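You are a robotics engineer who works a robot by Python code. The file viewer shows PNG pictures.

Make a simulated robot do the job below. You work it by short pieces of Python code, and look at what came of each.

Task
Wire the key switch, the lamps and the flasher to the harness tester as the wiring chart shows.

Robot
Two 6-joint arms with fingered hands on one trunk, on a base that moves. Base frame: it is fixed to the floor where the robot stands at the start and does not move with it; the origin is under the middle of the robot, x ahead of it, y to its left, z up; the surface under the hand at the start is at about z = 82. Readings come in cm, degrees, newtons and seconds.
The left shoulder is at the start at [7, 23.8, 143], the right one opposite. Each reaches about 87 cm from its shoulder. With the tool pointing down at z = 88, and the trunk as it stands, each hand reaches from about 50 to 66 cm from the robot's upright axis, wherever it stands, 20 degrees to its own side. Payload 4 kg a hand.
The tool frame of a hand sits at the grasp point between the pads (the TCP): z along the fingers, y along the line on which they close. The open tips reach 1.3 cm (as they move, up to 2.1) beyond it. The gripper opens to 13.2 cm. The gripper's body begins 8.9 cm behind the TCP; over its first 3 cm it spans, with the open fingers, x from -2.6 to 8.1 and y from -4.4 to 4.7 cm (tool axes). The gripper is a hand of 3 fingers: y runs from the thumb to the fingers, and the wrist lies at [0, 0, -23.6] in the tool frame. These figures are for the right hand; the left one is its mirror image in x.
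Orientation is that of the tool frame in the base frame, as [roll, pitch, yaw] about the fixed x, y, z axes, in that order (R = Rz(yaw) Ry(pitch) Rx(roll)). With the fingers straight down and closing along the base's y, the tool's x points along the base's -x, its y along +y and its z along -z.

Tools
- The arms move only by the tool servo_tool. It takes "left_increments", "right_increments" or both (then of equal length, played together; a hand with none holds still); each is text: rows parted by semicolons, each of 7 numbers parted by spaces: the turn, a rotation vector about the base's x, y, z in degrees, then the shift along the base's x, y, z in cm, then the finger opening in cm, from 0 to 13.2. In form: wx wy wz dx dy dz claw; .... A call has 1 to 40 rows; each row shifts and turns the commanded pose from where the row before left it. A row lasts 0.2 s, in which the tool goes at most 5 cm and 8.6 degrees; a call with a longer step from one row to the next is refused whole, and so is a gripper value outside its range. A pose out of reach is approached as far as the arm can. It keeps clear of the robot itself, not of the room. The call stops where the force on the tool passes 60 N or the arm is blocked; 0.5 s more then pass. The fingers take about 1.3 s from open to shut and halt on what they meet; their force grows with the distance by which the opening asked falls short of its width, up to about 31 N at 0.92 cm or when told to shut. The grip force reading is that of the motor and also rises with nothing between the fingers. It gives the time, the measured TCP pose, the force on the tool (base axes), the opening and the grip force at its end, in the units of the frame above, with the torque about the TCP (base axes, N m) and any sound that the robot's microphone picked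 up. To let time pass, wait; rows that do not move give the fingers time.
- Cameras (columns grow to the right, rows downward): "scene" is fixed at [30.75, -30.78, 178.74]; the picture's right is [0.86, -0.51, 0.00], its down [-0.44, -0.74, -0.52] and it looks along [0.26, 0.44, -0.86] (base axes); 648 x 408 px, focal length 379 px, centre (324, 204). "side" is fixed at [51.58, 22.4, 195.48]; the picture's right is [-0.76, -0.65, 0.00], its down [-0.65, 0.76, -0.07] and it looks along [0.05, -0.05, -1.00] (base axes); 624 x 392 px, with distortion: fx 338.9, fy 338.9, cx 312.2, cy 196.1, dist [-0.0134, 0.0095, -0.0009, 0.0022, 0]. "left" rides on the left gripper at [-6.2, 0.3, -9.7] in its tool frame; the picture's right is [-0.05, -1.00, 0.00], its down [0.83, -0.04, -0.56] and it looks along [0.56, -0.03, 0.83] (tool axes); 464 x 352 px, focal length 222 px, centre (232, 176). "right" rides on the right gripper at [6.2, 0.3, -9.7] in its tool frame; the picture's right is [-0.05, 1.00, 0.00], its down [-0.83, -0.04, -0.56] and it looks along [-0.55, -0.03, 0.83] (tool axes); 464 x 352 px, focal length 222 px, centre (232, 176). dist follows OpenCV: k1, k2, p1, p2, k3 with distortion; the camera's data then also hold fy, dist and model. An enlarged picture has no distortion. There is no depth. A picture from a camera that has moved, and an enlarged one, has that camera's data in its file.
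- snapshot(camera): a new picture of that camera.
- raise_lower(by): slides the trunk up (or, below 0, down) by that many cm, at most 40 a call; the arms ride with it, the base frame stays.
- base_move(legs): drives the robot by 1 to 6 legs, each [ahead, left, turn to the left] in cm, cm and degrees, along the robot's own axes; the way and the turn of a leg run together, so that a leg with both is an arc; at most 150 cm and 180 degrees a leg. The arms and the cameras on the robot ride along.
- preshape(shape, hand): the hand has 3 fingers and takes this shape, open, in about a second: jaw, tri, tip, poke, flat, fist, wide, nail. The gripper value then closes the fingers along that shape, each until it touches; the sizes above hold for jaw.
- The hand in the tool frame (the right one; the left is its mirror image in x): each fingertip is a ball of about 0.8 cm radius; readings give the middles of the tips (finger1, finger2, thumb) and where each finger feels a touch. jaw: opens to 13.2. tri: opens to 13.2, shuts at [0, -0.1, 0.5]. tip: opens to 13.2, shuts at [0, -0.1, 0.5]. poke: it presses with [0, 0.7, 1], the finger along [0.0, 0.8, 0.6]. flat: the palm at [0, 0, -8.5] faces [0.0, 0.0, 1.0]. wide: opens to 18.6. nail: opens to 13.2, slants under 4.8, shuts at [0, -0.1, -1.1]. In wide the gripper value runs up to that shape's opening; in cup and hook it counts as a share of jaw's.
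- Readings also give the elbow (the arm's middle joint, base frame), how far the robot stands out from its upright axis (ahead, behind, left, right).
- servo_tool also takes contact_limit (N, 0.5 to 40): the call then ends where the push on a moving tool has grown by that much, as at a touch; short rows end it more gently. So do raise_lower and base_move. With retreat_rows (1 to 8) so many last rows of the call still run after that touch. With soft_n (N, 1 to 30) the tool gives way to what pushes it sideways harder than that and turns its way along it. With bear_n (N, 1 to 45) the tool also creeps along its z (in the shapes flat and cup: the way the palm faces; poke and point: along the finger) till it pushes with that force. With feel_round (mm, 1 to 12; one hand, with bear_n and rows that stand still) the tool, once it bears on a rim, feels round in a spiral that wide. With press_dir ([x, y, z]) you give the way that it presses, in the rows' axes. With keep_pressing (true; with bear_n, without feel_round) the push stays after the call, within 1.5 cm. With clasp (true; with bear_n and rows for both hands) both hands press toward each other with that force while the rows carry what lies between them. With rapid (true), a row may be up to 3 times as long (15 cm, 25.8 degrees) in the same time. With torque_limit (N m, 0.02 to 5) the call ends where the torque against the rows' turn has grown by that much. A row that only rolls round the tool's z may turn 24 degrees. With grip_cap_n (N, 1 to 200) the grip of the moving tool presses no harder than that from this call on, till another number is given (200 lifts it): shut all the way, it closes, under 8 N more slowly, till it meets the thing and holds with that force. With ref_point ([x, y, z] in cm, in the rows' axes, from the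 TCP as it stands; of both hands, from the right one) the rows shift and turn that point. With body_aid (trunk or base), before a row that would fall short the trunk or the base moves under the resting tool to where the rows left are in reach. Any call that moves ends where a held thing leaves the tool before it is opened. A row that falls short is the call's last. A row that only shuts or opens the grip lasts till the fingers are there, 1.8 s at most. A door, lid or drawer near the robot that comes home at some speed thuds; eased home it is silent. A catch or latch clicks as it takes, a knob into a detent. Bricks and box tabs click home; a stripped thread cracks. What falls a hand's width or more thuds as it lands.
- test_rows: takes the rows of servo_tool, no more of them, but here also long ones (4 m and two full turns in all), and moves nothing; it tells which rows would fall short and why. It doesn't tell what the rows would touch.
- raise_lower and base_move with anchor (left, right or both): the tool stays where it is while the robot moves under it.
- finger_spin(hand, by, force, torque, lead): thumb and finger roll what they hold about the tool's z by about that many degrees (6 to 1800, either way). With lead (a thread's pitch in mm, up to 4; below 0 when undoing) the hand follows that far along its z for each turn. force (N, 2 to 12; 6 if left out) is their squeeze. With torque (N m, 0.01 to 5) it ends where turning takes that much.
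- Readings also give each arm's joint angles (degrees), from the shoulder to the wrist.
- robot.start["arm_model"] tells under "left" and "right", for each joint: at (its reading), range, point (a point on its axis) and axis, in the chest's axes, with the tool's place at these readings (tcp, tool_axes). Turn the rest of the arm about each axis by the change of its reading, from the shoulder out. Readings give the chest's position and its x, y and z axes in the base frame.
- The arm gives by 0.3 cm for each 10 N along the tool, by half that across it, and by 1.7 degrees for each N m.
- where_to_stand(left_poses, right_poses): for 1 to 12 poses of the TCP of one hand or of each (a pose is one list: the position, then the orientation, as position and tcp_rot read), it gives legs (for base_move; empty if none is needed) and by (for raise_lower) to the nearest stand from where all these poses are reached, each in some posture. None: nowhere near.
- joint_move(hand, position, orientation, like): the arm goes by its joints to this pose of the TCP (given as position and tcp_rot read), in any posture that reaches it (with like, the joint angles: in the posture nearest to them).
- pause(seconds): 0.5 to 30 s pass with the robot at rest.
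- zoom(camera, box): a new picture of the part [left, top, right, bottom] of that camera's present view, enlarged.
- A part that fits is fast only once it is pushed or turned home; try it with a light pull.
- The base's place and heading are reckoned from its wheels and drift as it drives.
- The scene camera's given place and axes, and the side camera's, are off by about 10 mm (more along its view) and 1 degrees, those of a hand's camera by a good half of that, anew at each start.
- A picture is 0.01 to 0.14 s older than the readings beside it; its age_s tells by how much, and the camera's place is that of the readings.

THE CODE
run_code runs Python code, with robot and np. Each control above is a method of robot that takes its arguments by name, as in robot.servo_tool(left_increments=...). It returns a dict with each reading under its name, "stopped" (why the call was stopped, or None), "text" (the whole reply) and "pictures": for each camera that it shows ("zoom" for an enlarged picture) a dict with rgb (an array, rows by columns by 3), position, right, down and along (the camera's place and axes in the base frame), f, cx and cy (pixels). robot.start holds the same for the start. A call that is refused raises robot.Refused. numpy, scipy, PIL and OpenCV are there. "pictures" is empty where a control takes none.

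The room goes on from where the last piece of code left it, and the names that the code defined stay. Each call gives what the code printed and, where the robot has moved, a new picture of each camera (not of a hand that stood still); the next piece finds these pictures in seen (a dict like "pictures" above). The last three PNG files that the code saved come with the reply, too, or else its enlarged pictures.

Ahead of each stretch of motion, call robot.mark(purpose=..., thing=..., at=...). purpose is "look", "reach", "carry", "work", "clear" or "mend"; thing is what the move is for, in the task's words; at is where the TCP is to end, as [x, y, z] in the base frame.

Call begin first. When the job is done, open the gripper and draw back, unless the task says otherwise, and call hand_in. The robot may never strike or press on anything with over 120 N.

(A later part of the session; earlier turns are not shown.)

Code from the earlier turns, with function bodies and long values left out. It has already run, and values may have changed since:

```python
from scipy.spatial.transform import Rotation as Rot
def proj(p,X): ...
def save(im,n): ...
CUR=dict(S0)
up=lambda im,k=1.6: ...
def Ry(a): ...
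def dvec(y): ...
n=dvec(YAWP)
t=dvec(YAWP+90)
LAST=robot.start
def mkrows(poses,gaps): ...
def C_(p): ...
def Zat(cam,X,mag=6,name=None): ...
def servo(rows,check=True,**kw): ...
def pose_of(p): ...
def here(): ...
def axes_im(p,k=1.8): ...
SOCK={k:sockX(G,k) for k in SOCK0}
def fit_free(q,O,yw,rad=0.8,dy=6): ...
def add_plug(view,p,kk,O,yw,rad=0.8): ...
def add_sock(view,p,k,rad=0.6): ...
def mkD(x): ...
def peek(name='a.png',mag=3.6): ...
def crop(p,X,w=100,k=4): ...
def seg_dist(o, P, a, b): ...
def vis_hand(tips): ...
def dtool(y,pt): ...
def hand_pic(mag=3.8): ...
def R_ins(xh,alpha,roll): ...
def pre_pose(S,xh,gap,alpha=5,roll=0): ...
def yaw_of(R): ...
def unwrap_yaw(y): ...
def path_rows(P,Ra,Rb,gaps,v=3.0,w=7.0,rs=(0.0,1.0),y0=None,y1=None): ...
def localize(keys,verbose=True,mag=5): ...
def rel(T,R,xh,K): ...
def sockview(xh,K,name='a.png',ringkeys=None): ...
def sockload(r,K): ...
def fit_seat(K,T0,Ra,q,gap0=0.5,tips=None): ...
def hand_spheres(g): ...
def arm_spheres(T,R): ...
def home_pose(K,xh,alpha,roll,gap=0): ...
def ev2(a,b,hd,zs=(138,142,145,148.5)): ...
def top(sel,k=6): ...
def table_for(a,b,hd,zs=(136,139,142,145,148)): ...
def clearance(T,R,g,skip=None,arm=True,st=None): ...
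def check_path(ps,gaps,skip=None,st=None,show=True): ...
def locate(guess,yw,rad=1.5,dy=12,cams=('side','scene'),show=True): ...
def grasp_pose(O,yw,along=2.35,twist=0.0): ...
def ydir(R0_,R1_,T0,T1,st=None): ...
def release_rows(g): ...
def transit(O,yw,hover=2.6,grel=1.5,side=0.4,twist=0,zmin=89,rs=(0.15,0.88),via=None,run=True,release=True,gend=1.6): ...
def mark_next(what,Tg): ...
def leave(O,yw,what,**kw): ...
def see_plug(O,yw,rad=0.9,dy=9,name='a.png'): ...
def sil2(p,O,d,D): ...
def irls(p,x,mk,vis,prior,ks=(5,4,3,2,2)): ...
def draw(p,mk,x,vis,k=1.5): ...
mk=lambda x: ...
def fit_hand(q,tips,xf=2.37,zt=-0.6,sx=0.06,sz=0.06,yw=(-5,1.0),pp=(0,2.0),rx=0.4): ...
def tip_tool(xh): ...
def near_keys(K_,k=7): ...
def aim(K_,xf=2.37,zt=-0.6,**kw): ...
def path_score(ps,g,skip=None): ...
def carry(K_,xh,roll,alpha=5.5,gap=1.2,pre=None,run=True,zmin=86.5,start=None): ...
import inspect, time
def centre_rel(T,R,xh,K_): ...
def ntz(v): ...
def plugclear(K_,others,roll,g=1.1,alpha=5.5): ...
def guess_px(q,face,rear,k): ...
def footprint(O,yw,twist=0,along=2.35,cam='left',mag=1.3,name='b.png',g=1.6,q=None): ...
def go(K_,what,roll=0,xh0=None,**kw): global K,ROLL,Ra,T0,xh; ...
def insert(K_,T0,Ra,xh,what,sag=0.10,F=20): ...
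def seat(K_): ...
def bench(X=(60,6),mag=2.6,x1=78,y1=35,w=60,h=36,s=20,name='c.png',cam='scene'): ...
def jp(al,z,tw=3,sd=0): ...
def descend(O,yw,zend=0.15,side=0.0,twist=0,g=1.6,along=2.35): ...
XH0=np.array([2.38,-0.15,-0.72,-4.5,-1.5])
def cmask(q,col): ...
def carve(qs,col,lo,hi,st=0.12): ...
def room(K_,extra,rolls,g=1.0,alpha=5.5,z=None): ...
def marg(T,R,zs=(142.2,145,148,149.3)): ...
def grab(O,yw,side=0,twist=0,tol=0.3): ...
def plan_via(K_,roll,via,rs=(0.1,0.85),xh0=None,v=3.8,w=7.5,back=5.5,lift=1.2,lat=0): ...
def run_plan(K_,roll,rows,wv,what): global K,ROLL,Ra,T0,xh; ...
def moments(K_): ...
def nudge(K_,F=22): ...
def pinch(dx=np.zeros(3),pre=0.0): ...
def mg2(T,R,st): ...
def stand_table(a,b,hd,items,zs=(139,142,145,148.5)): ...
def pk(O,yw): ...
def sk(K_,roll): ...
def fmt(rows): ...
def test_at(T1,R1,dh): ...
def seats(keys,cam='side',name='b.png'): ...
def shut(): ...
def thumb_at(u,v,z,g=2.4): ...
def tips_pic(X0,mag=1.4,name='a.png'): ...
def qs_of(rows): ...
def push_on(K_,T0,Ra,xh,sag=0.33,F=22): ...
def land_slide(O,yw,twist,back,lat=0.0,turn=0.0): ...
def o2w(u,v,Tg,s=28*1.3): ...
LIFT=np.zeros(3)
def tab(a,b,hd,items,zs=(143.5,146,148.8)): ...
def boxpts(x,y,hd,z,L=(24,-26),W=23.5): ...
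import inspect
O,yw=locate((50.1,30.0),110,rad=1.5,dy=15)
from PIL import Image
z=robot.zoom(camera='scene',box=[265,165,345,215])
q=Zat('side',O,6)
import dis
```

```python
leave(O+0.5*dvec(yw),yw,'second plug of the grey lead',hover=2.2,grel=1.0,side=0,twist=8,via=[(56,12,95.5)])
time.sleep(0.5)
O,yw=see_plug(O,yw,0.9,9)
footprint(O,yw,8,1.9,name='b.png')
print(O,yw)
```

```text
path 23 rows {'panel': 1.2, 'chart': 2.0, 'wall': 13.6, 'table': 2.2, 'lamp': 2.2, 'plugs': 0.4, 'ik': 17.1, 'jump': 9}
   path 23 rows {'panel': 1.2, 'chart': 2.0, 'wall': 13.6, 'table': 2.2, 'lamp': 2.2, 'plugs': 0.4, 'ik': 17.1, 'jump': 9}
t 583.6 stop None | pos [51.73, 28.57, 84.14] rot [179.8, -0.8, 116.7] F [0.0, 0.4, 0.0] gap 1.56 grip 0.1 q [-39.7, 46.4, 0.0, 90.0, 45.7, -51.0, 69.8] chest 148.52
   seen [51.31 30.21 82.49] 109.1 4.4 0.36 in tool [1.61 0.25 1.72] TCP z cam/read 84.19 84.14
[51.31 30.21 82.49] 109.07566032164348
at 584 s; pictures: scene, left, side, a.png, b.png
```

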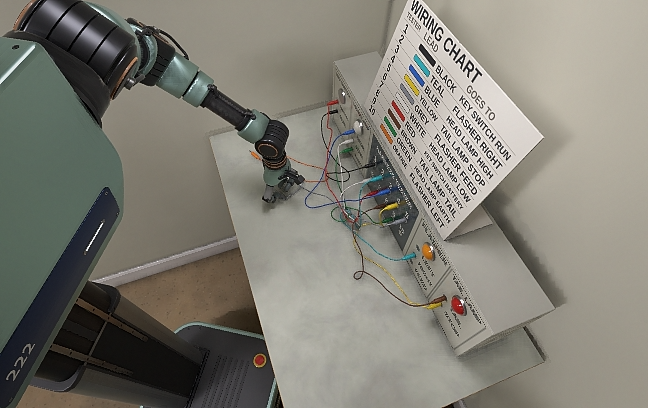

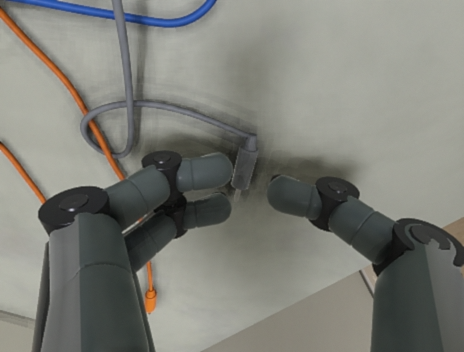

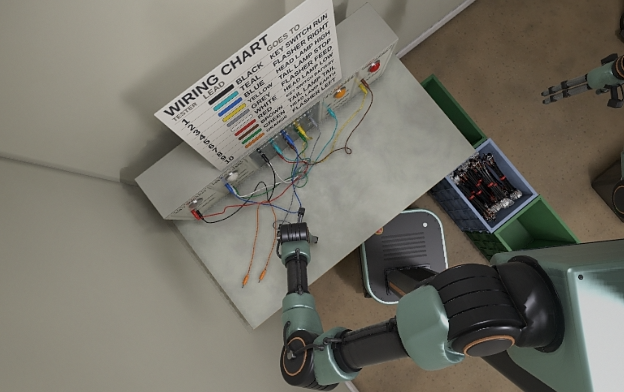

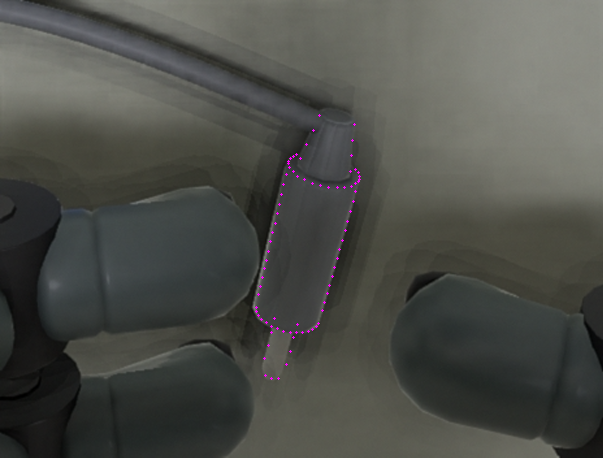

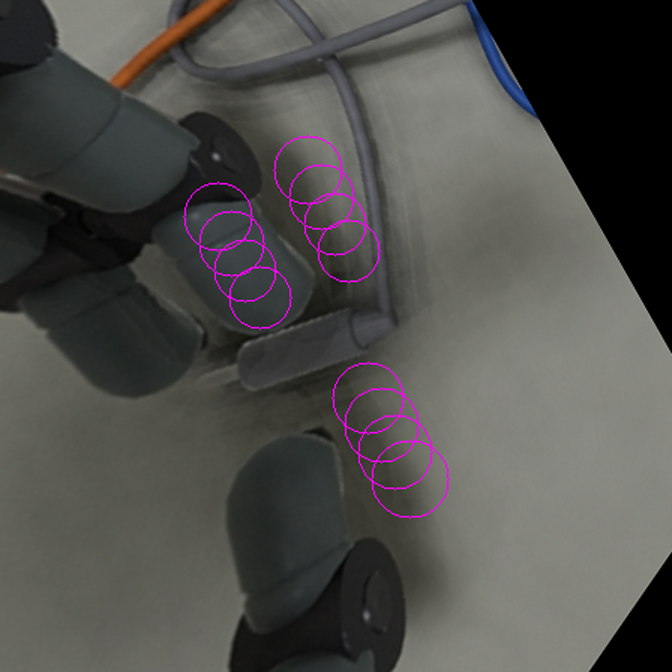

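```python
O,yw=land_slide(O,yw,8,-0.45)
T,R=pose_of(CUR['left']); c=R.T@(O-2.35*dvec(yw)-T); print(c,LAST.get('left_touch'),LAST['left_force'])
```

```text
t 584.9 stop None | pos [51.9, 28.36, 81.81] rot [180.0, -0.3, 116.8] F [0.0, -0.4, 0.1] gap 1.56 grip 0.1 q [-35.5, 41.6, 0.0, 84.2, 44.5, -50.4, 64.4] chest 148.52
t 586.6 stop None | pos [52.12, 27.99, 81.66] rot [179.9, -0.4, 116.8] F [-0.6, 2.3, 3.9] gap 1.6 grip 0.0 q [-34.6, 41.1, 0.0, 83.8, 44.0, -51.0, 64.2] chest 148.45
    ['left_touch: [[-1.2, 1.55, -0.24], [1.11, 1.66, -0.33], [0.01, -1.63, -0.29]]']
   seen [51.59 29.67 82.49] 107.3 5.3 0.78 in tool [ 1.81  0.32 -0.83] TCP z cam/read 81.65 81.66
[-0.5  -0.07 -0.84] [[-1.2, 1.55, -0.24], [1.11, 1.66, -0.33], [0.01, -1.63, -0.29]] [-0.6, 2.3, 3.9]
at 587 s; pictures: scene, left, side, a.png
```

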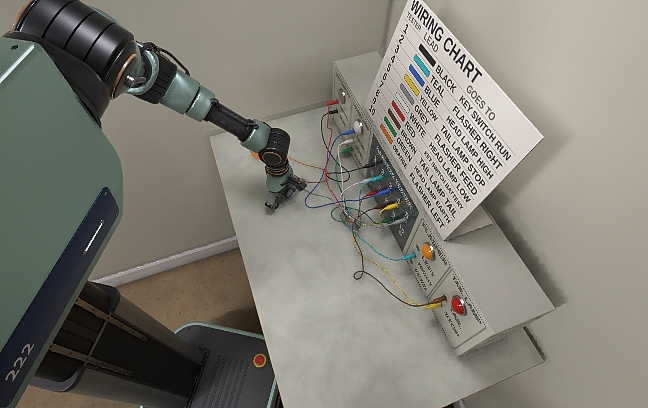

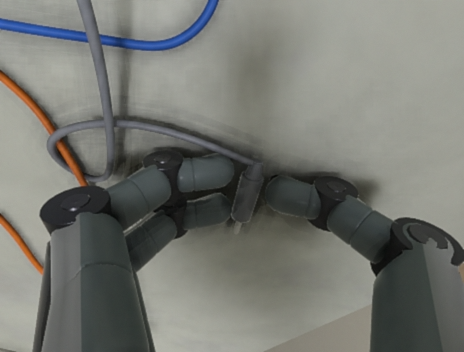

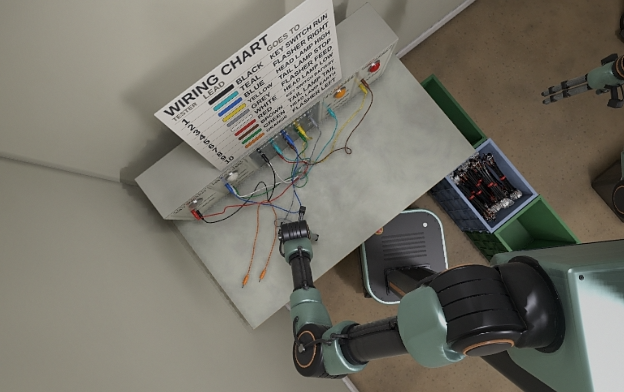

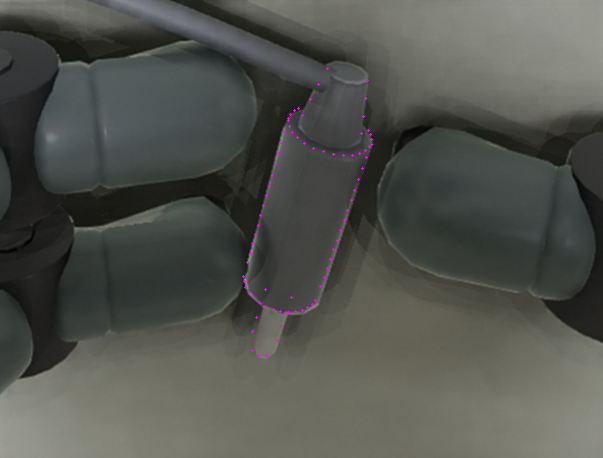

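```python
T,R=here(); tail=O-3.5*dvec(yw); yh=np.degrees(np.arctan2(R[1,0],R[0,0])); print(T,tail,yh)
N=6; turn=28.0
rel=R.T@(T-tail); print('TCP from tail, tool axes',rel)
ps=[]
for i in range(N+1):
    s=i/N; Rz=Rot.from_euler('z',turn*s,degrees=True).as_matrix()
    d=(T-tail).copy(); d[2]=0
    d=Rz@(d-0.55*dvec(yw)*np.clip((s-0.2)/0.8,0,1))
    ps.append((np.r_[(tail+d)[:2],T[2]],Rz@R))
rows=mkrows(ps,[1.6]*N)+[[0,0,0,0,0,0,1.6]]
print(np.round(rows,2))
robot.mark(purpose='reach',thing='second plug of the grey lead',at=[float(v) for v in ps[-1][0]])
r=servo(rows,bear_n=2.5)
O,yw=see_plug(tail+3.5*dvec(yw+turn),yw+turn,0.9,16)
T,R=pose_of(CUR['left']); c=R.T@(O-2.35*dvec(yw)-T); print(c)
```

```text
[52.12 27.91 81.65] [52.63 26.33 82.49] 116.90019711873603
TCP from tail, tool axes [1.64 0.26 0.84]
[[ 0.   -0.    4.67 -0.13 -0.05  0.    1.6 ]
 [ 0.   -0.    4.67 -0.08 -0.14  0.    1.6 ]
 [ 0.   -0.    4.67 -0.05 -0.16  0.    1.6 ]
 [ 0.   -0.    4.67 -0.03 -0.16  0.    1.6 ]
 [ 0.   -0.    4.67 -0.01 -0.16  0.    1.6 ]
 [ 0.    0.    4.67  0.01 -0.15  0.    1.6 ]
 [ 0.    0.    0.    0.    0.    0.    1.6 ]]
t 588.2 stop None | pos [51.77, 27.1, 81.75] rot [-180.0, -0.2, 145.0] F [0.8, 0.8, 2.5] gap 1.55 grip 0.0 q [-34.3, 40.3, 0.0, 84.9, 42.8, -52.0, 93.3] chest 148.45
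    ['left_touch: [[-1.23, 1.64, -0.36], -, [-0.1, -1.61, -0.27]]']
   seen [50.39 28.45 82.49] 130.8 4.8 0.86 in tool [ 1.89  0.38 -0.72] TCP z cam/read 81.77 81.75
[-0.38 -0.21 -0.72]
at 588 s; pictures: scene, left, side, a.png
```

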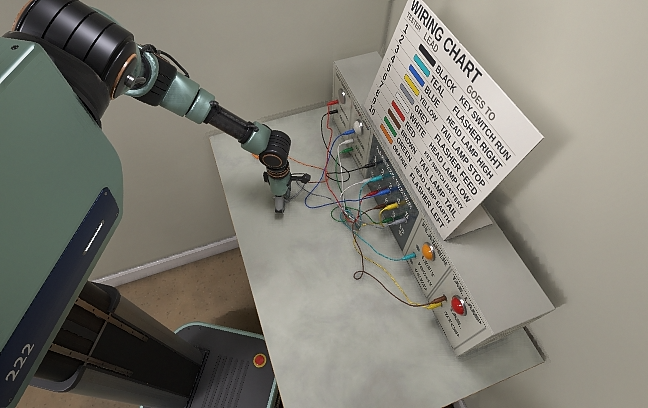

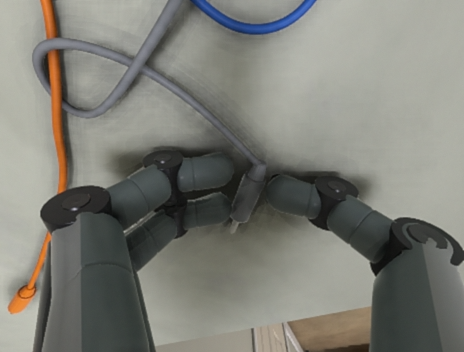

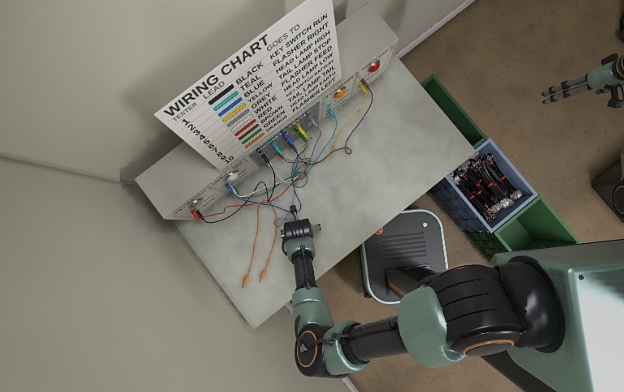

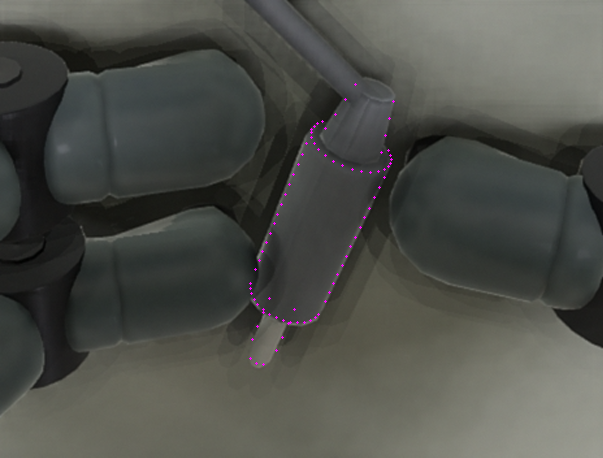

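```python
d=-0.47*dvec(yw)
rows=[[0,0,-4,*(0.15*d),1.6],[0,0,-3,*(0.4*d),1.6],[0,0,0,*(0.45*d),1.6],[0,0,0,0,0,0,1.6]]
r=servo(rows,bear_n=2.5)
O,yw=see_plug(O,yw,0.7,12,name='b.png')
T,R=pose_of(CUR['left']); c=R.T@(O-2.35*dvec(yw)-T); print(c)
if abs(c[0])<0.2 and abs(c[1])<0.4:
    LIFT=np.zeros(3)
    print(shut())
```

```text
t 589.5 stop None | pos [52.01, 26.81, 81.69] rot [-180.0, 0.2, 138.2] F [-1.1, 0.8, 2.9] gap 1.61 grip 0.1 q [-33.7, 40.1, 0.0, 84.6, 42.7, -52.0, 86.2] chest 148.45
    ['left_touch: [[-1.05, 1.62, -0.29], [1.18, 1.65, -0.26], [0.01, -1.72, -0.29]]']
   seen [50.56 28.52 82.49] 130.6 5.1 0.66 in tool [ 2.31  0.27 -0.81] TCP z cam/read 81.68 81.69
[-0.02 -0.05 -0.81]
t 591.2 stop None | pos [51.8, 26.7, 84.08] rot [-179.9, 0.2, 138.2] F [0.1, 0.2, -0.4] gap 0.37 grip 10.8 q [-37.6, 44.4, 0.0, 90.6, 44.1, -52.6, 91.2] chest 148.52
    ['left_touch: [[-0.73, 0.35, -0.4], [0.95, 0.53, -0.4], [0.2, -0.57, -0.34]]']
   tips [[-1.21, 0.84, -1.01], [1.2, 1.02, -1.19], [0.03, -1.2, -1.21]]
True
at 592 s; pictures: scene, left, side, b.png, a.png
```

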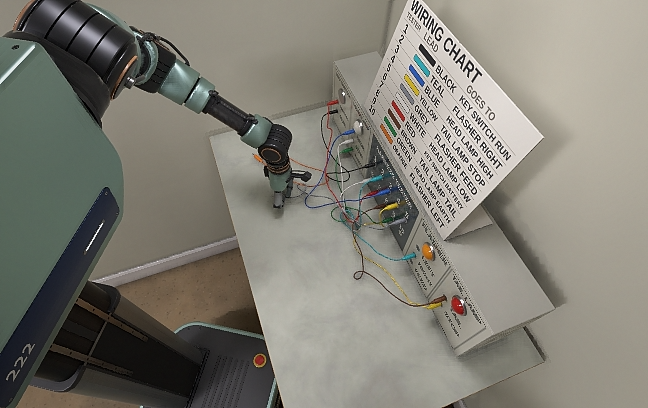

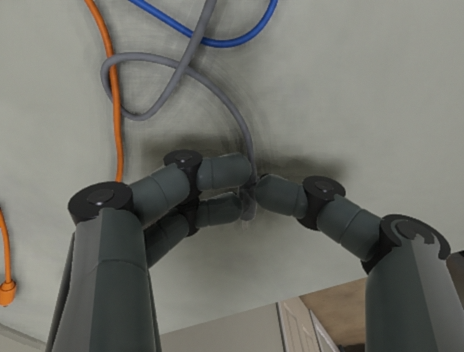

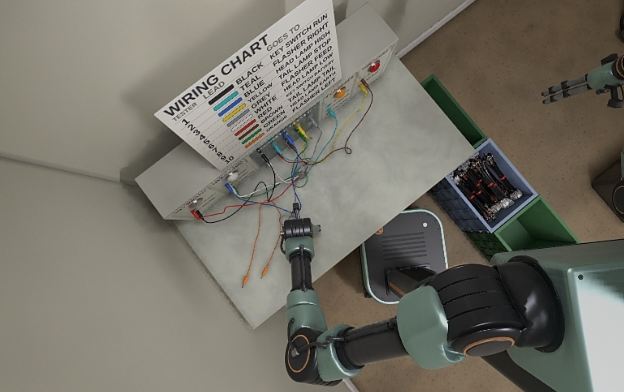

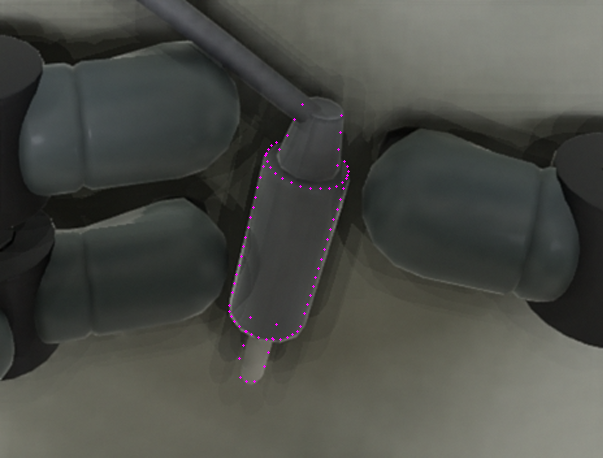

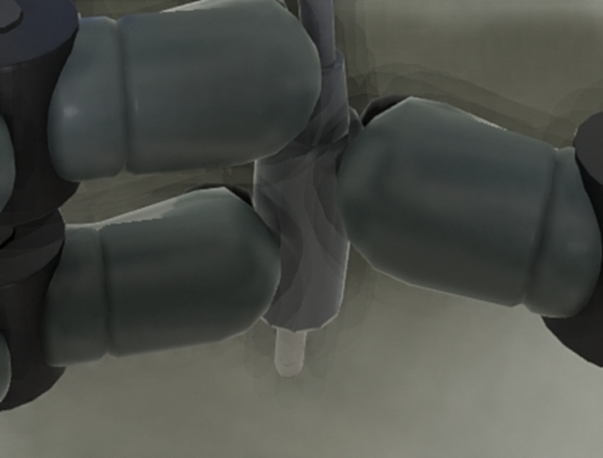

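```python
z=robot.zoom(camera='side',box=[290,90,380,180]); Image.fromarray(z['pictures']['zoom']['rgb']).save('a.png')
z=robot.zoom(camera='scene',box=[335,190,455,310]); Image.fromarray(z['pictures']['zoom']['rgb']).save('b.png')
bench(X=(62,-3),mag=4,x1=76,y1=14,w=34,h=28,s=26,name='c.png',cam='side')
room('FEED',{},[-16,-13,-10,-7,-4,0,5],1.0)
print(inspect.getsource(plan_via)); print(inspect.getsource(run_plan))
```

```text
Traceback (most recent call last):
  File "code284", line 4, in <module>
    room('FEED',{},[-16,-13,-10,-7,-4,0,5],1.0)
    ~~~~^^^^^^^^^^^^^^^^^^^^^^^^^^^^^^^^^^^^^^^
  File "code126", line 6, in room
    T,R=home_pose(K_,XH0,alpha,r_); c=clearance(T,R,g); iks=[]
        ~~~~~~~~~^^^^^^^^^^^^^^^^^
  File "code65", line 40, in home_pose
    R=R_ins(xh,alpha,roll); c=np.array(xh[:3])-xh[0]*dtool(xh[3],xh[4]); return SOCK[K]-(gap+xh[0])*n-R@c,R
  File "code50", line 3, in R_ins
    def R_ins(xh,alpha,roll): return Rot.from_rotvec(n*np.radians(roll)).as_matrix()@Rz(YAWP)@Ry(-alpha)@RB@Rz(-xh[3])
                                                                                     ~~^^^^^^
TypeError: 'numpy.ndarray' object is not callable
at 596 s; pictures: a.png, b.png, c.png
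```

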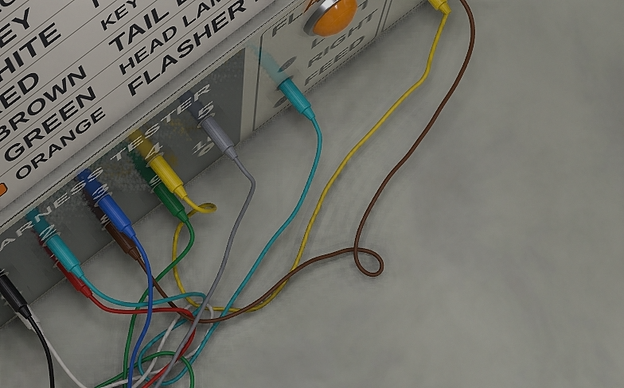

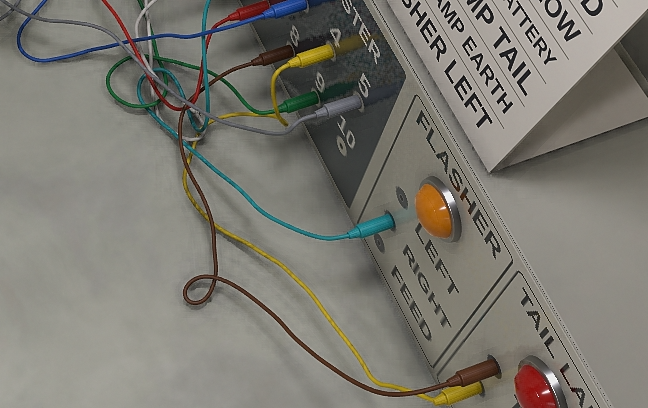

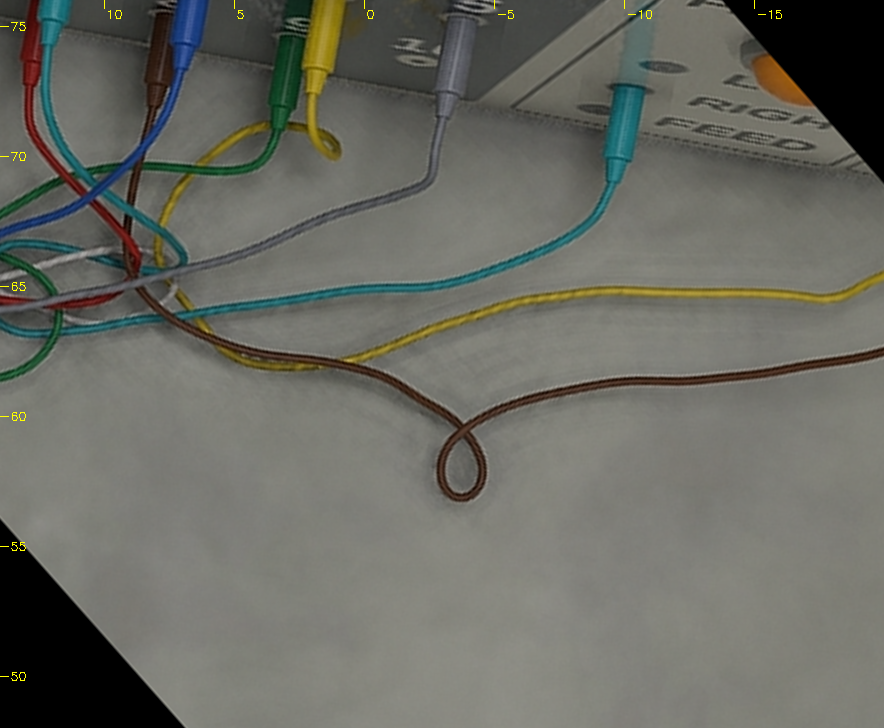

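```python
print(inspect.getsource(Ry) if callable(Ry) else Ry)
Rz=lambda a:Rot.from_euler('z',a,degrees=True).as_matrix()
import types
used={}
def walk(co,nm):
    for ins in dis.get_instructions(co):
        if ins.opname=='LOAD_GLOBAL': used.setdefault(ins.argval,set()).add(nm)
    for c_ in co.co_consts:
        if hasattr(c_,'co_code'): walk(c_,nm)
for k_,v_ in list(globals().items()):
    if isinstance(v_,types.FunctionType) and v_.__globals__ is globals(): walk(v_.__code__,k_)
for nm in ['rel','tail','turn','N','ps','d','s','z','z2','q','c','f','T','R','yh','i','r','rows','O','yw','ok','e']:
    if nm in used: print(nm,used[nm])
room('FEED',{},[-16,-13,-10,-7,-4,0,5],1.0)
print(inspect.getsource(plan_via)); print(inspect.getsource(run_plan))
```

```text
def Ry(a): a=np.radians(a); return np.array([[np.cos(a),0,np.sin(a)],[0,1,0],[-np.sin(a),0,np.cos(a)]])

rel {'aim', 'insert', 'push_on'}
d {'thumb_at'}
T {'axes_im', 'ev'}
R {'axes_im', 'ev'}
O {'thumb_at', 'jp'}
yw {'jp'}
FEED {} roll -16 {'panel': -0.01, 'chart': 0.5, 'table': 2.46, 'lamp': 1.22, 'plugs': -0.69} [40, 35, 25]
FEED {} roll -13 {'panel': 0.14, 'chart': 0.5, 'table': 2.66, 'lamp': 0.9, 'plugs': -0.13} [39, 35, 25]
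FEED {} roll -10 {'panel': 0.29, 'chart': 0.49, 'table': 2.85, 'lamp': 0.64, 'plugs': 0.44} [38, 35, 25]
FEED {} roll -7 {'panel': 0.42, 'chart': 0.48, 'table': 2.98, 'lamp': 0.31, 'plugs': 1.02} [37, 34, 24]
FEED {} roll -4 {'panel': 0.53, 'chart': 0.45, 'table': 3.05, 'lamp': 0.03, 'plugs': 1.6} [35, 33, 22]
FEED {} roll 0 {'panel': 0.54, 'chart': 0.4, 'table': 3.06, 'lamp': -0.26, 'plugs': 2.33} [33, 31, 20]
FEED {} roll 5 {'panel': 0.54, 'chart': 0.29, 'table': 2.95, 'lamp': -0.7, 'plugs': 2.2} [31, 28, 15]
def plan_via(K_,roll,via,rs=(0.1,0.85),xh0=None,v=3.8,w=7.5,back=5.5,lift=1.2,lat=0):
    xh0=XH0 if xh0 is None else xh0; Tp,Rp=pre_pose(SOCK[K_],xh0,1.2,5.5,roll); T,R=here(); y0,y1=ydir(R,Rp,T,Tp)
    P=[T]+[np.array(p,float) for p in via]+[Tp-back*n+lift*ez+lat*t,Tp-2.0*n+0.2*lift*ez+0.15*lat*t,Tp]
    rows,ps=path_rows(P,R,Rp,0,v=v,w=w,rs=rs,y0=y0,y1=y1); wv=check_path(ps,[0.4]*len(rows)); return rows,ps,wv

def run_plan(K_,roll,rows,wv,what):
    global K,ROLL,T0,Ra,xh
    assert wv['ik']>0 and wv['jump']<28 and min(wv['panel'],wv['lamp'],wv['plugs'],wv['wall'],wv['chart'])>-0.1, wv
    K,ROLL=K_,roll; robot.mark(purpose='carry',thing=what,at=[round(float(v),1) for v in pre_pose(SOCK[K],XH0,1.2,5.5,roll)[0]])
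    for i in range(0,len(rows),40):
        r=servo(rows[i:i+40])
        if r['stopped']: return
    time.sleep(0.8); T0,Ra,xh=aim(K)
at 596 s; pictures: none, as the robot has not moved
```

```python
import linecache
L_=linecache.cache['code52'][2]; i0=[i_ for i_,x_ in enumerate(L_) if x_.startswith('def rel')][0]
src=L_[i0]
for x_ in L_[i0+1:]:
    if x_.startswith(' '): src+=x_
    else: break
print(src); exec(src)
def Rz(a): a=np.radians(a); return np.array([[np.cos(a),-np.sin(a),0],[np.sin(a),np.cos(a),0],[0,0,1]])
# triangulate the teal cord near RIGHT
qs=Zat('side',np.array([66,-6,87.]),6); qc=Zat('scene',np.array([66,-6,87.]),6)
save(qs['rgb'],'a.png'); save(qc['rgb'],'b.png')
print(SOCK['FEED'],SOCK['RIGHT'],n,t)
print(pre_pose(SOCK['FEED'],XH0,1.2,5.5,-9))
```

```text
[71.21 -8.14 85.42] [71.21 -8.14 89.43] [ 0.98 -0.18  0.  ] [0.18 0.98 0.  ]
(array([66.36, -7.41, 84.31]), array([[ 0.97, -0.25,  0.07],
       [-0.24, -0.96, -0.17],
       [ 0.11,  0.15, -0.98]]))
at 596 s; pictures: a.png, b.png
```

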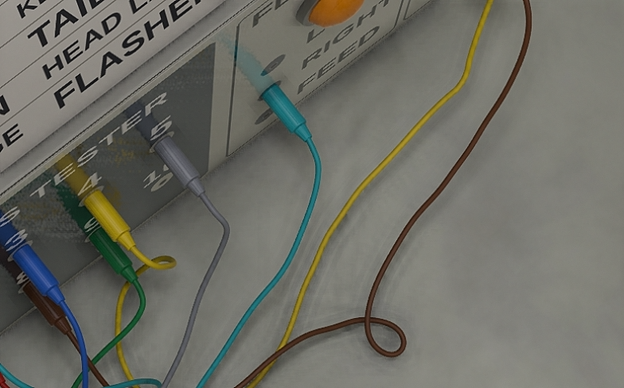

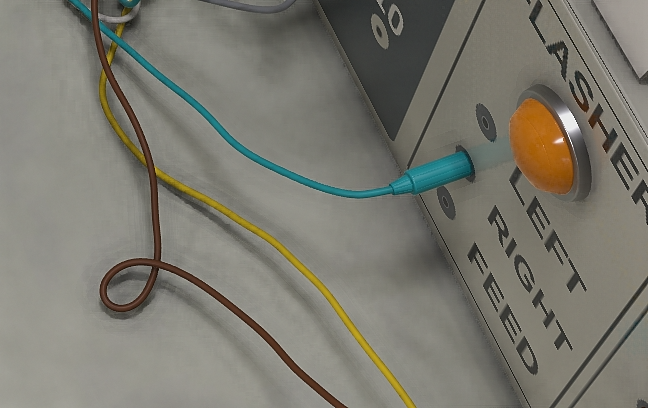

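```python
def ray_(p,u,v):
    d_=np.array(p['along'])+np.array(p['right'])*(u-p['cx'])/p['f']+np.array(p['down'])*(v-p['cy'])/p['f']; return np.array(p['position'],float),d_
def tri_(pa,A,pb,B,ref):
    B=np.array(B,float); Bi=np.concatenate([np.linspace(B[j],B[j+1],30) for j in range(len(B)-1)])
    for u,v in A:
        o_,d_=ray_(pa,u,v); best=None
        for zz in np.arange(82,97,0.05):
            X=o_+d_*(zz-o_[2])/d_[2]; uv=proj(pb,X); e_=np.min(np.linalg.norm(Bi-uv,axis=1))
            if best is None or e_<best[0]: best=(e_,X)
        X=best[1]; print('  ',X.round(1),'n,t,z rel',np.round([(X-ref)@n,(X-ref)@t,X[2]-ref[2]],1),round(best[0],1))
F_=SOCK['FEED']
print('teal'); tri_(qs,[(309,140),(317,160),(316,185),(300,225),(280,275),(245,315),(215,360)],qc,[(390,189),(360,194),(330,190),(290,176),(245,154),(222,135),(195,100),(150,65),(100,25)],F_)
print('yellow'); tri_(qs,[(465,85),(420,130),(365,183),(325,240),(305,290),(290,330)],qc,[(410,405),(365,345),(320,283),(270,240),(215,207),(160,177),(120,135),(103,90)],F_)
print('brown'); tri_(qs,[(500,100),(460,165),(410,225),(380,275),(368,315)],qc,[(345,405),(290,360),(255,320),(205,283),(160,264),(125,263)],F_)
print('brown2'); tri_(qs,[(370,320),(330,327),(290,345),(255,375)],qc,[(157,265),(157,220),(152,175),(135,120),(110,70),(97,30),(94,0)],F_)
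```

```text
teal
   [67.8 -8.  86.4] n,t,z rel [-3.4 -0.5  1. ] 0.4
   [66.8 -7.5 86.3] n,t,z rel [-4.5 -0.1  0.9] 0.2
   [66.  -6.5 85.8] n,t,z rel [-5.5  0.7  0.4] 0.3
   [65.4 -4.6 84.3] n,t,z rel [-6.4  2.5 -1.1] 0.2
   [64.5 -1.8 83.5] n,t,z rel [-7.8  5.  -1.9] 0.2
   [64.6  1.  82.5] n,t,z rel [-8.2  7.8 -2.9] 0.1
   [64.2  4.  82. ] n,t,z rel [-9.  10.7 -3.4] 5.9
yellow
   [ 63.4 -16.2  85.9] n,t,z rel [-6.3 -9.3  0.5] 4.4
   [ 63.8 -13.2  83.9] n,t,z rel [-6.4 -6.3 -1.5] 0.2
   [64.4 -9.4 82.1] n,t,z rel [-6.5 -2.4 -3.3] 0.5
   [64.  -5.4 82. ] n,t,z rel [-7.6  1.4 -3.4] 11.7
   [63.  -2.4 82. ] n,t,z rel [-9.1  4.2 -3.4] 19.3
   [62.1 -0.1 82. ] n,t,z rel [-10.4   6.3  -3.4] 21.8
brown
   [ 61.1 -15.7  89. ] n,t,z rel [-8.6 -9.2  3.6] 31.1
   [ 60.7 -12.9  84.7] n,t,z rel [-9.5 -6.6 -0.7] 0.1
   [60.8 -9.1 82.5] n,t,z rel [-10.   -2.8  -2.9] 0.3
   [60.3 -5.9 82. ] n,t,z rel [-11.1   0.3  -3.4] 9.4
   [59.3 -3.7 82. ] n,t,z rel [-12.5   2.3  -3.4] 21.3
brown2
   [58.3 -0.9 93.4] n,t,z rel [-14.    4.8   8. ] 0.1
   [60.4 -1.5 83.1] n,t,z rel [-11.8   4.6  -2.3] 0.1
   [61.6  0.6 82. ] n,t,z rel [-11.    6.8  -3.4] 3.8
   [61.9  3.2 82.2] n,t,z rel [-11.2   9.5  -3.2] 0.3
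at 596 s; pictures: none, as the robot has not moved
```

```python
cs,cc=C_(qs),C_(qc)
print('teal'); tri_(cs,[(309,140),(317,160),(316,185),(300,225),(280,275),(245,315),(215,360)],cc,[(390,189),(360,194),(330,190),(290,176),(245,154),(222,135),(195,100),(150,65),(100,25)],F_)
print('yellow'); tri_(cs,[(420,130),(365,183),(325,240),(305,290),(290,330)],cc,[(410,405),(365,345),(320,283),(270,240),(215,207),(160,177),(120,135),(103,90)],F_)
print('brown'); tri_(cs,[(460,165),(410,225),(380,275),(368,315)],cc,[(345,405),(290,360),(255,320),(205,283),(160,264),(125,263)],F_)
print('brown2'); tri_(cs,[(330,327),(290,345),(255,375)],cc,[(157,265),(157,220),(152,175),(135,120),(110,70),(97,30),(94,0)],F_)
```

```text
teal
   [67.8 -7.5 89.4] n,t,z rel [-3.5  0.   4. ] 0.3
   [66.7 -7.  89.2] n,t,z rel [-4.6  0.3  3.8] 0.4
   [65.9 -6.1 88.7] n,t,z rel [-5.6  1.1  3.3] 0.4
   [65.3 -4.2 87.3] n,t,z rel [-6.5  2.9  1.9] 0.3
   [64.4 -1.5 86.5] n,t,z rel [-7.9  5.3  1.1] 0.2
   [64.5  1.3 85.7] n,t,z rel [-8.3  8.1  0.3] 0.5
   [64.2  4.1 84.4] n,t,z rel [-9.1 10.8 -1. ] 0.4
yellow
   [ 64.  -12.9  86.5] n,t,z rel [-6.3 -5.9  1.1] 0.1
   [64.5 -9.  85. ] n,t,z rel [-6.5 -2.  -0.4] 0.4
   [64.1 -5.3 83.9] n,t,z rel [-7.5  1.5 -1.5] 0.7
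   [63.2 -2.6 83.1] n,t,z rel [-8.9  4.1 -2.3] 0.4
   [62.4 -0.4 82.4] n,t,z rel [-10.1   6.   -3. ] 0.8
brown
   [ 60.9 -12.4  87.9] n,t,z rel [-9.4 -6.   2.5] 0.4
   [60.9 -8.6 85.8] n,t,z rel [-10.   -2.3   0.4] 0.3
   [60.4 -5.7 84.5] n,t,z rel [-11.1   0.5  -0.9] 0.2
   [59.5 -3.7 83.6] n,t,z rel [-12.3   2.2  -1.8] 0.5
brown2
   [60.6 -1.8 83.7] n,t,z rel [-11.5   4.4  -1.7] 0.1
   [61.6  0.7 84.5] n,t,z rel [-11.1   7.   -0.9] 0.2
   [61.7  3.6 86.3] n,t,z rel [-11.4   9.9   0.9] 0.2
at 596 s; pictures: none, as the robot has not moved
```

```python
rows,ps,wv=plan_via('FEED',-9,[(51.3,22.5,89.5),(50.5,12,91),(53,0,90)],rs=(0.03,0.6),back=7,lift=2.4,lat=-0.8,v=3.6)
for P_,R_ in ps: print(P_.round(1),round(np.degrees(np.arctan2(R_[1,0],R_[0,0]))),np.round([(P_-F_)@n,(P_-F_)@t,P_[2]-F_[2]],1))
```

```text
path 29 rows {'panel': 2.2, 'chart': 2.9, 'wall': 13.4, 'table': 2.5, 'lamp': 2.7, 'plugs': 1.2, 'ik': 25.5, 'jump': 11}
[52.1 26.6 84.1] 138 [-25.   30.8  -1.3]
[52.  26.3 84.8] 138 [-25.   30.5  -0.7]
[51.8 25.5 86.4] 136 [-25.1  29.6   1. ]
[51.6 24.3 88.1] 129 [-25.1  28.5   2.7]
[51.4 23.3 89.1] 121 [-25.1  27.4   3.6]
[51.3 22.3 89.6] 114 [-25.   26.4   4.1]
[51.2 21.3 89.9] 106 [-25.   25.4   4.4]
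[51.  20.2 90.1] 99 [-24.9  24.3   4.7]
[50.9 19.2 90.3] 92 [-24.8  23.2   4.9]
[50.8 18.  90.5] 84 [-24.7  22.1   5.1]
[50.7 16.9 90.7] 77 [-24.6  21.    5.3]
[50.6 15.8 90.8] 70 [-24.5  19.9   5.4]
[50.6 14.7 90.9] 62 [-24.4  18.8   5.5]
[50.5 13.6 91. ] 55 [-24.2  17.7   5.5]
[50.5 12.5 91. ] 48 [-24.1  16.6   5.6]
[50.5 11.5 91. ] 40 [-23.9  15.6   5.6]
[50.6 10.4 91. ] 33 [-23.6  14.5   5.6]
[50.7  9.2 90.9] 26 [-23.3  13.4   5.5]
[50.8  8.  90.9] 18 [-22.9  12.3   5.5]
[51.1  6.7 90.8] 11 [-22.5  11.1   5.4]
[51.4  5.4 90.7] 4 [-21.9   9.7   5.2]
[51.7  3.8 90.5] -4 [-21.3   8.3   5.1]
[52.3  2.1 90.3] -11 [-20.5   6.7   4.9]
[53.3 -0.7 89.9] -14 [-18.9   4.1   4.4]
[55.  -3.7 88.9] -14 [-16.7   1.5   3.5]
[57.3 -6.1 87.7] -14 [-14.   -0.4   2.3]
[60.3 -7.  86.3] -14 [-10.9  -0.8   0.9]
[63.6 -7.1 85. ] -14 [-7.6 -0.3 -0.4]
[65.7 -7.3 84.5] -14 [-5.6 -0.2 -1. ]
[66.4 -7.4 84.3] -14 [-4.9 -0.1 -1.1]
at 596 s; pictures: none, as the robot has not moved
```

```python
rows,ps,wv=plan_via('FEED',-9,[(51.3,22.5,89.5),(50.5,12,91),(53,0,90.2)],rs=(0.03,0.6),back=7,lift=2.8,lat=-0.8,v=3.6)
K,ROLL='FEED',-9
robot.mark(purpose='carry',thing='grey lead plug to flasher FEED',at=[66.4,-7.4,84.3])
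r=servo(rows[:24]); rest=rows[24:]
z=robot.zoom(camera='side',box=[225,120,385,300]); Image.fromarray(z['pictures']['zoom']['rgb']).save('a.png')
z=robot.zoom(camera='scene',box=[260,150,420,290]); Image.fromarray(z['pictures']['zoom']['rgb']).save('b.png')
```

```text
path 29 rows {'panel': 2.2, 'chart': 2.9, 'wall': 13.4, 'table': 2.5, 'lamp': 2.7, 'plugs': 1.2, 'ik': 25.5, 'jump': 11}
t 601.4 stop None | pos [55.07, -3.65, 89.33] rot [171.5, -6.1, -14.4] F [0.1, -0.4, -0.1] gap 0.08 grip 27.7 q [-5.7, 10.4, 0.0, 93.5, 15.0, -78.3, -62.2] chest 148.46
    ['left_touch: [[-0.75, 0.24, -0.3], [1.07, 0.47, -0.31], [0.33, -0.53, -0.32]]']
at 602 s; pictures: scene, left, side, a.png, b.png
```

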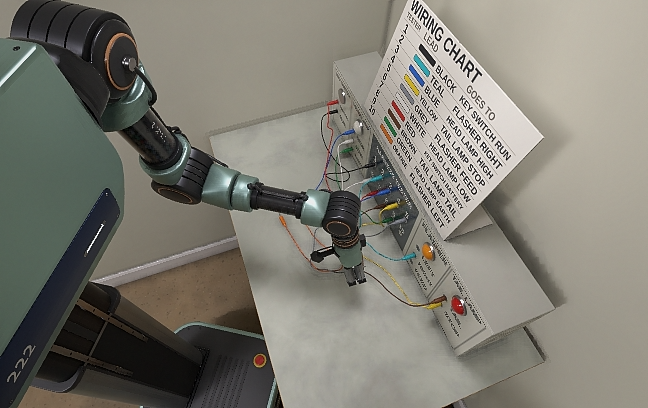

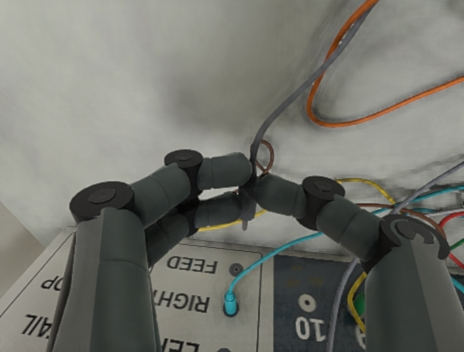

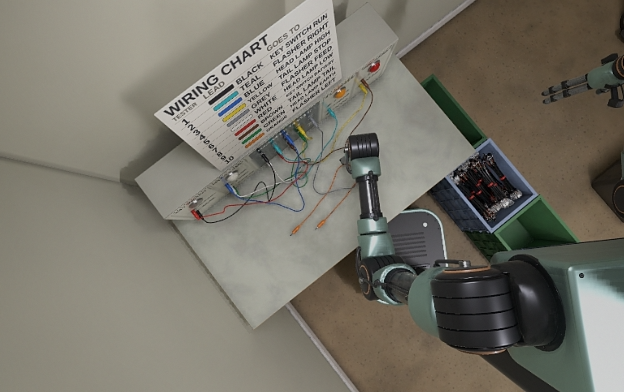

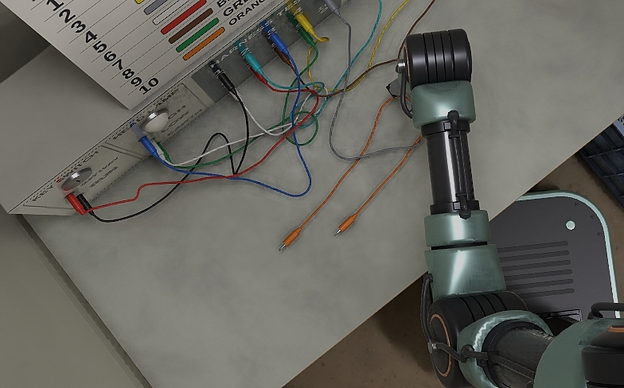

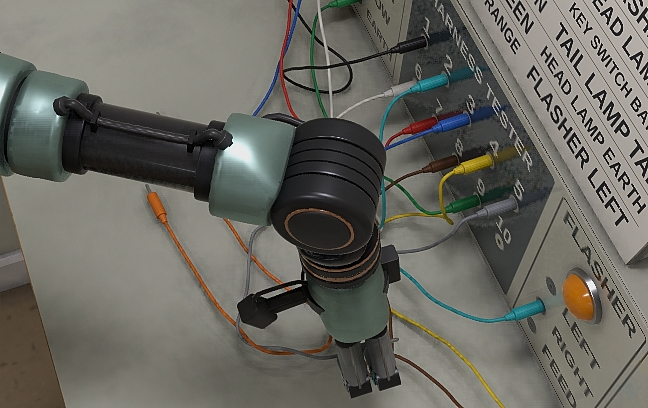

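```python
r=servo(rest); time.sleep(0.7)
T0,Ra,xh=aim('FEED')
print(T0,xh)
```

```text
t 603.2 stop None | pos [66.49, -7.43, 84.11] rot [171.5, -6.0, -14.4] F [-0.4, 0.1, -0.6] gap 0.03 grip 28.0 q [19.3, 11.8, 0.0, 52.4, 18.3, -63.8, -72.2] chest 148.42
    ['left_touch: [[-0.71, 0.31, -0.34], [1.02, 0.54, -0.36], [0.3, -0.61, -0.26]]']
rings ['FEED'] corr [ 0.02  0.02  0.02 -0.02  0.19 -0.09] res 0.1
   in hand [ 2.39 -0.05 -0.69 -4.48 -1.58] (9, {0: 0.0, 1: -0.7, 2: 0.3, 3: -0.2, 4: 0.1, 6: 1.4, 7: -0.4}) tip rel [-0.91  0.09 -0.31]
[66.67 -7.25 84.03] [ 2.39 -0.05 -0.69 -4.48 -1.58]
at 603 s; pictures: scene, left, side, a.png
```

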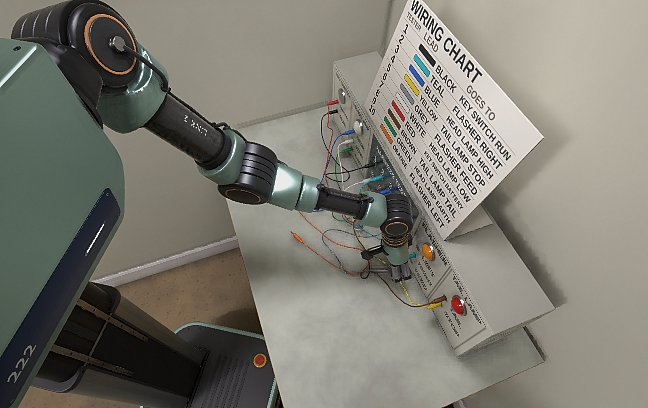

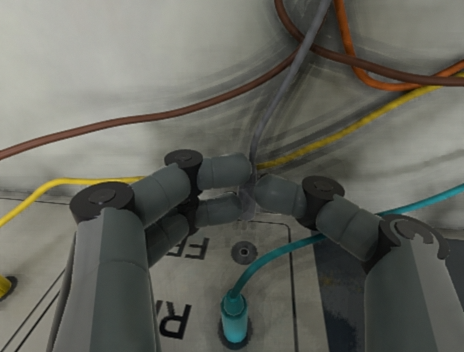

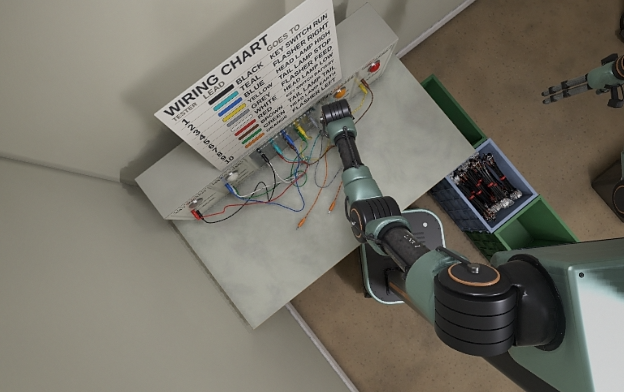

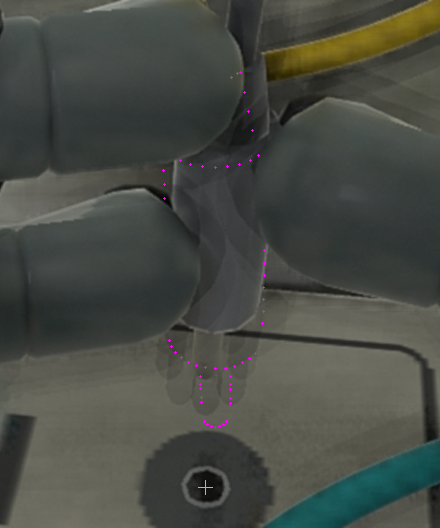

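```python
print(LAST['left_fingertips'],LAST['left_touch'])
T,R=pose_of(CUR['left'])
q1=Zat('left',T+R@np.array([1.35,0,-0.7]),4.5); save(up(q1['rgb'],1.8),'a.png')
q2=Zat('scene',T+R@np.array([2,0,-0.7]),10); save(q2['rgb'],'b.png')
```

```text
[[-1.15, 0.87, -1.02], [1.19, 0.98, -1.07], [-0.01, -1.06, -1.14]] [[-0.71, 0.31, -0.34], [1.02, 0.54, -0.36], [0.3, -0.61, -0.26]]
at 603 s; pictures: a.png, b.png
```

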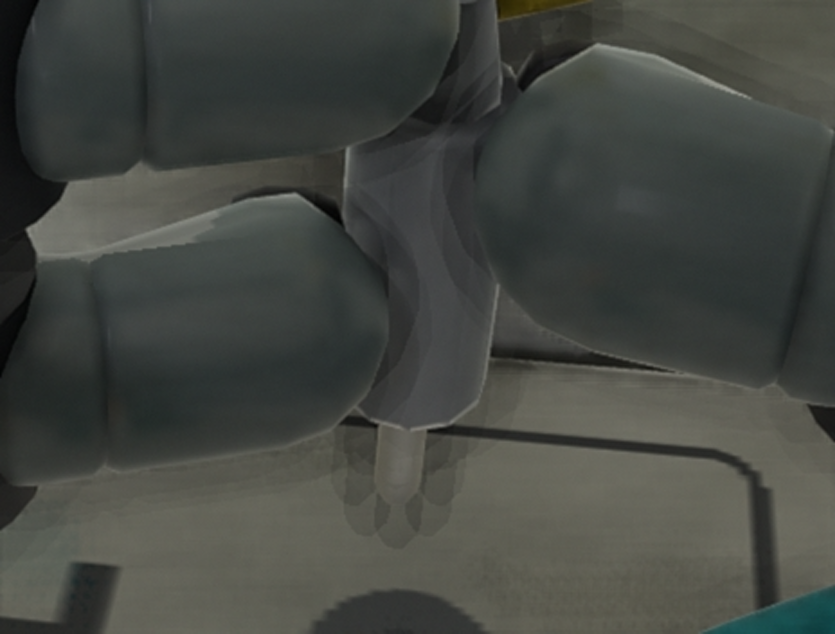

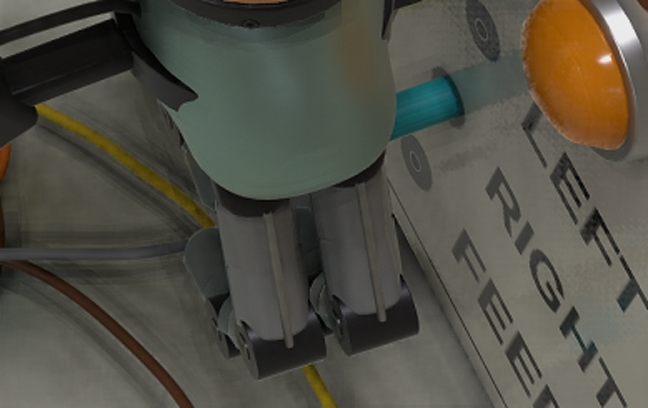

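```python
T0,Ra,xh=aim('FEED',xf=2.15,zt=-0.40,sx=0.2,sz=0.04,pp=(1,3.0),yw=(-4.5,1.5))
print(T0,xh)
```

```text
rings ['FEED'] corr [ 0.02  0.02  0.02 -0.02  0.19 -0.09] res 0.1
   in hand [ 2.16 -0.04 -0.31 -4.57  2.25] (16, {0: -0.0, 1: 0.3, 2: 0.1, 3: 0.1, 4: -0.4, 6: 0.2, 7: -1.8}) tip rel [-1.09  0.02 -0.8 ]
[66.67 -7.25 84.03] [ 2.16 -0.04 -0.31 -4.57  2.25]
at 603 s; pictures: a.png
```

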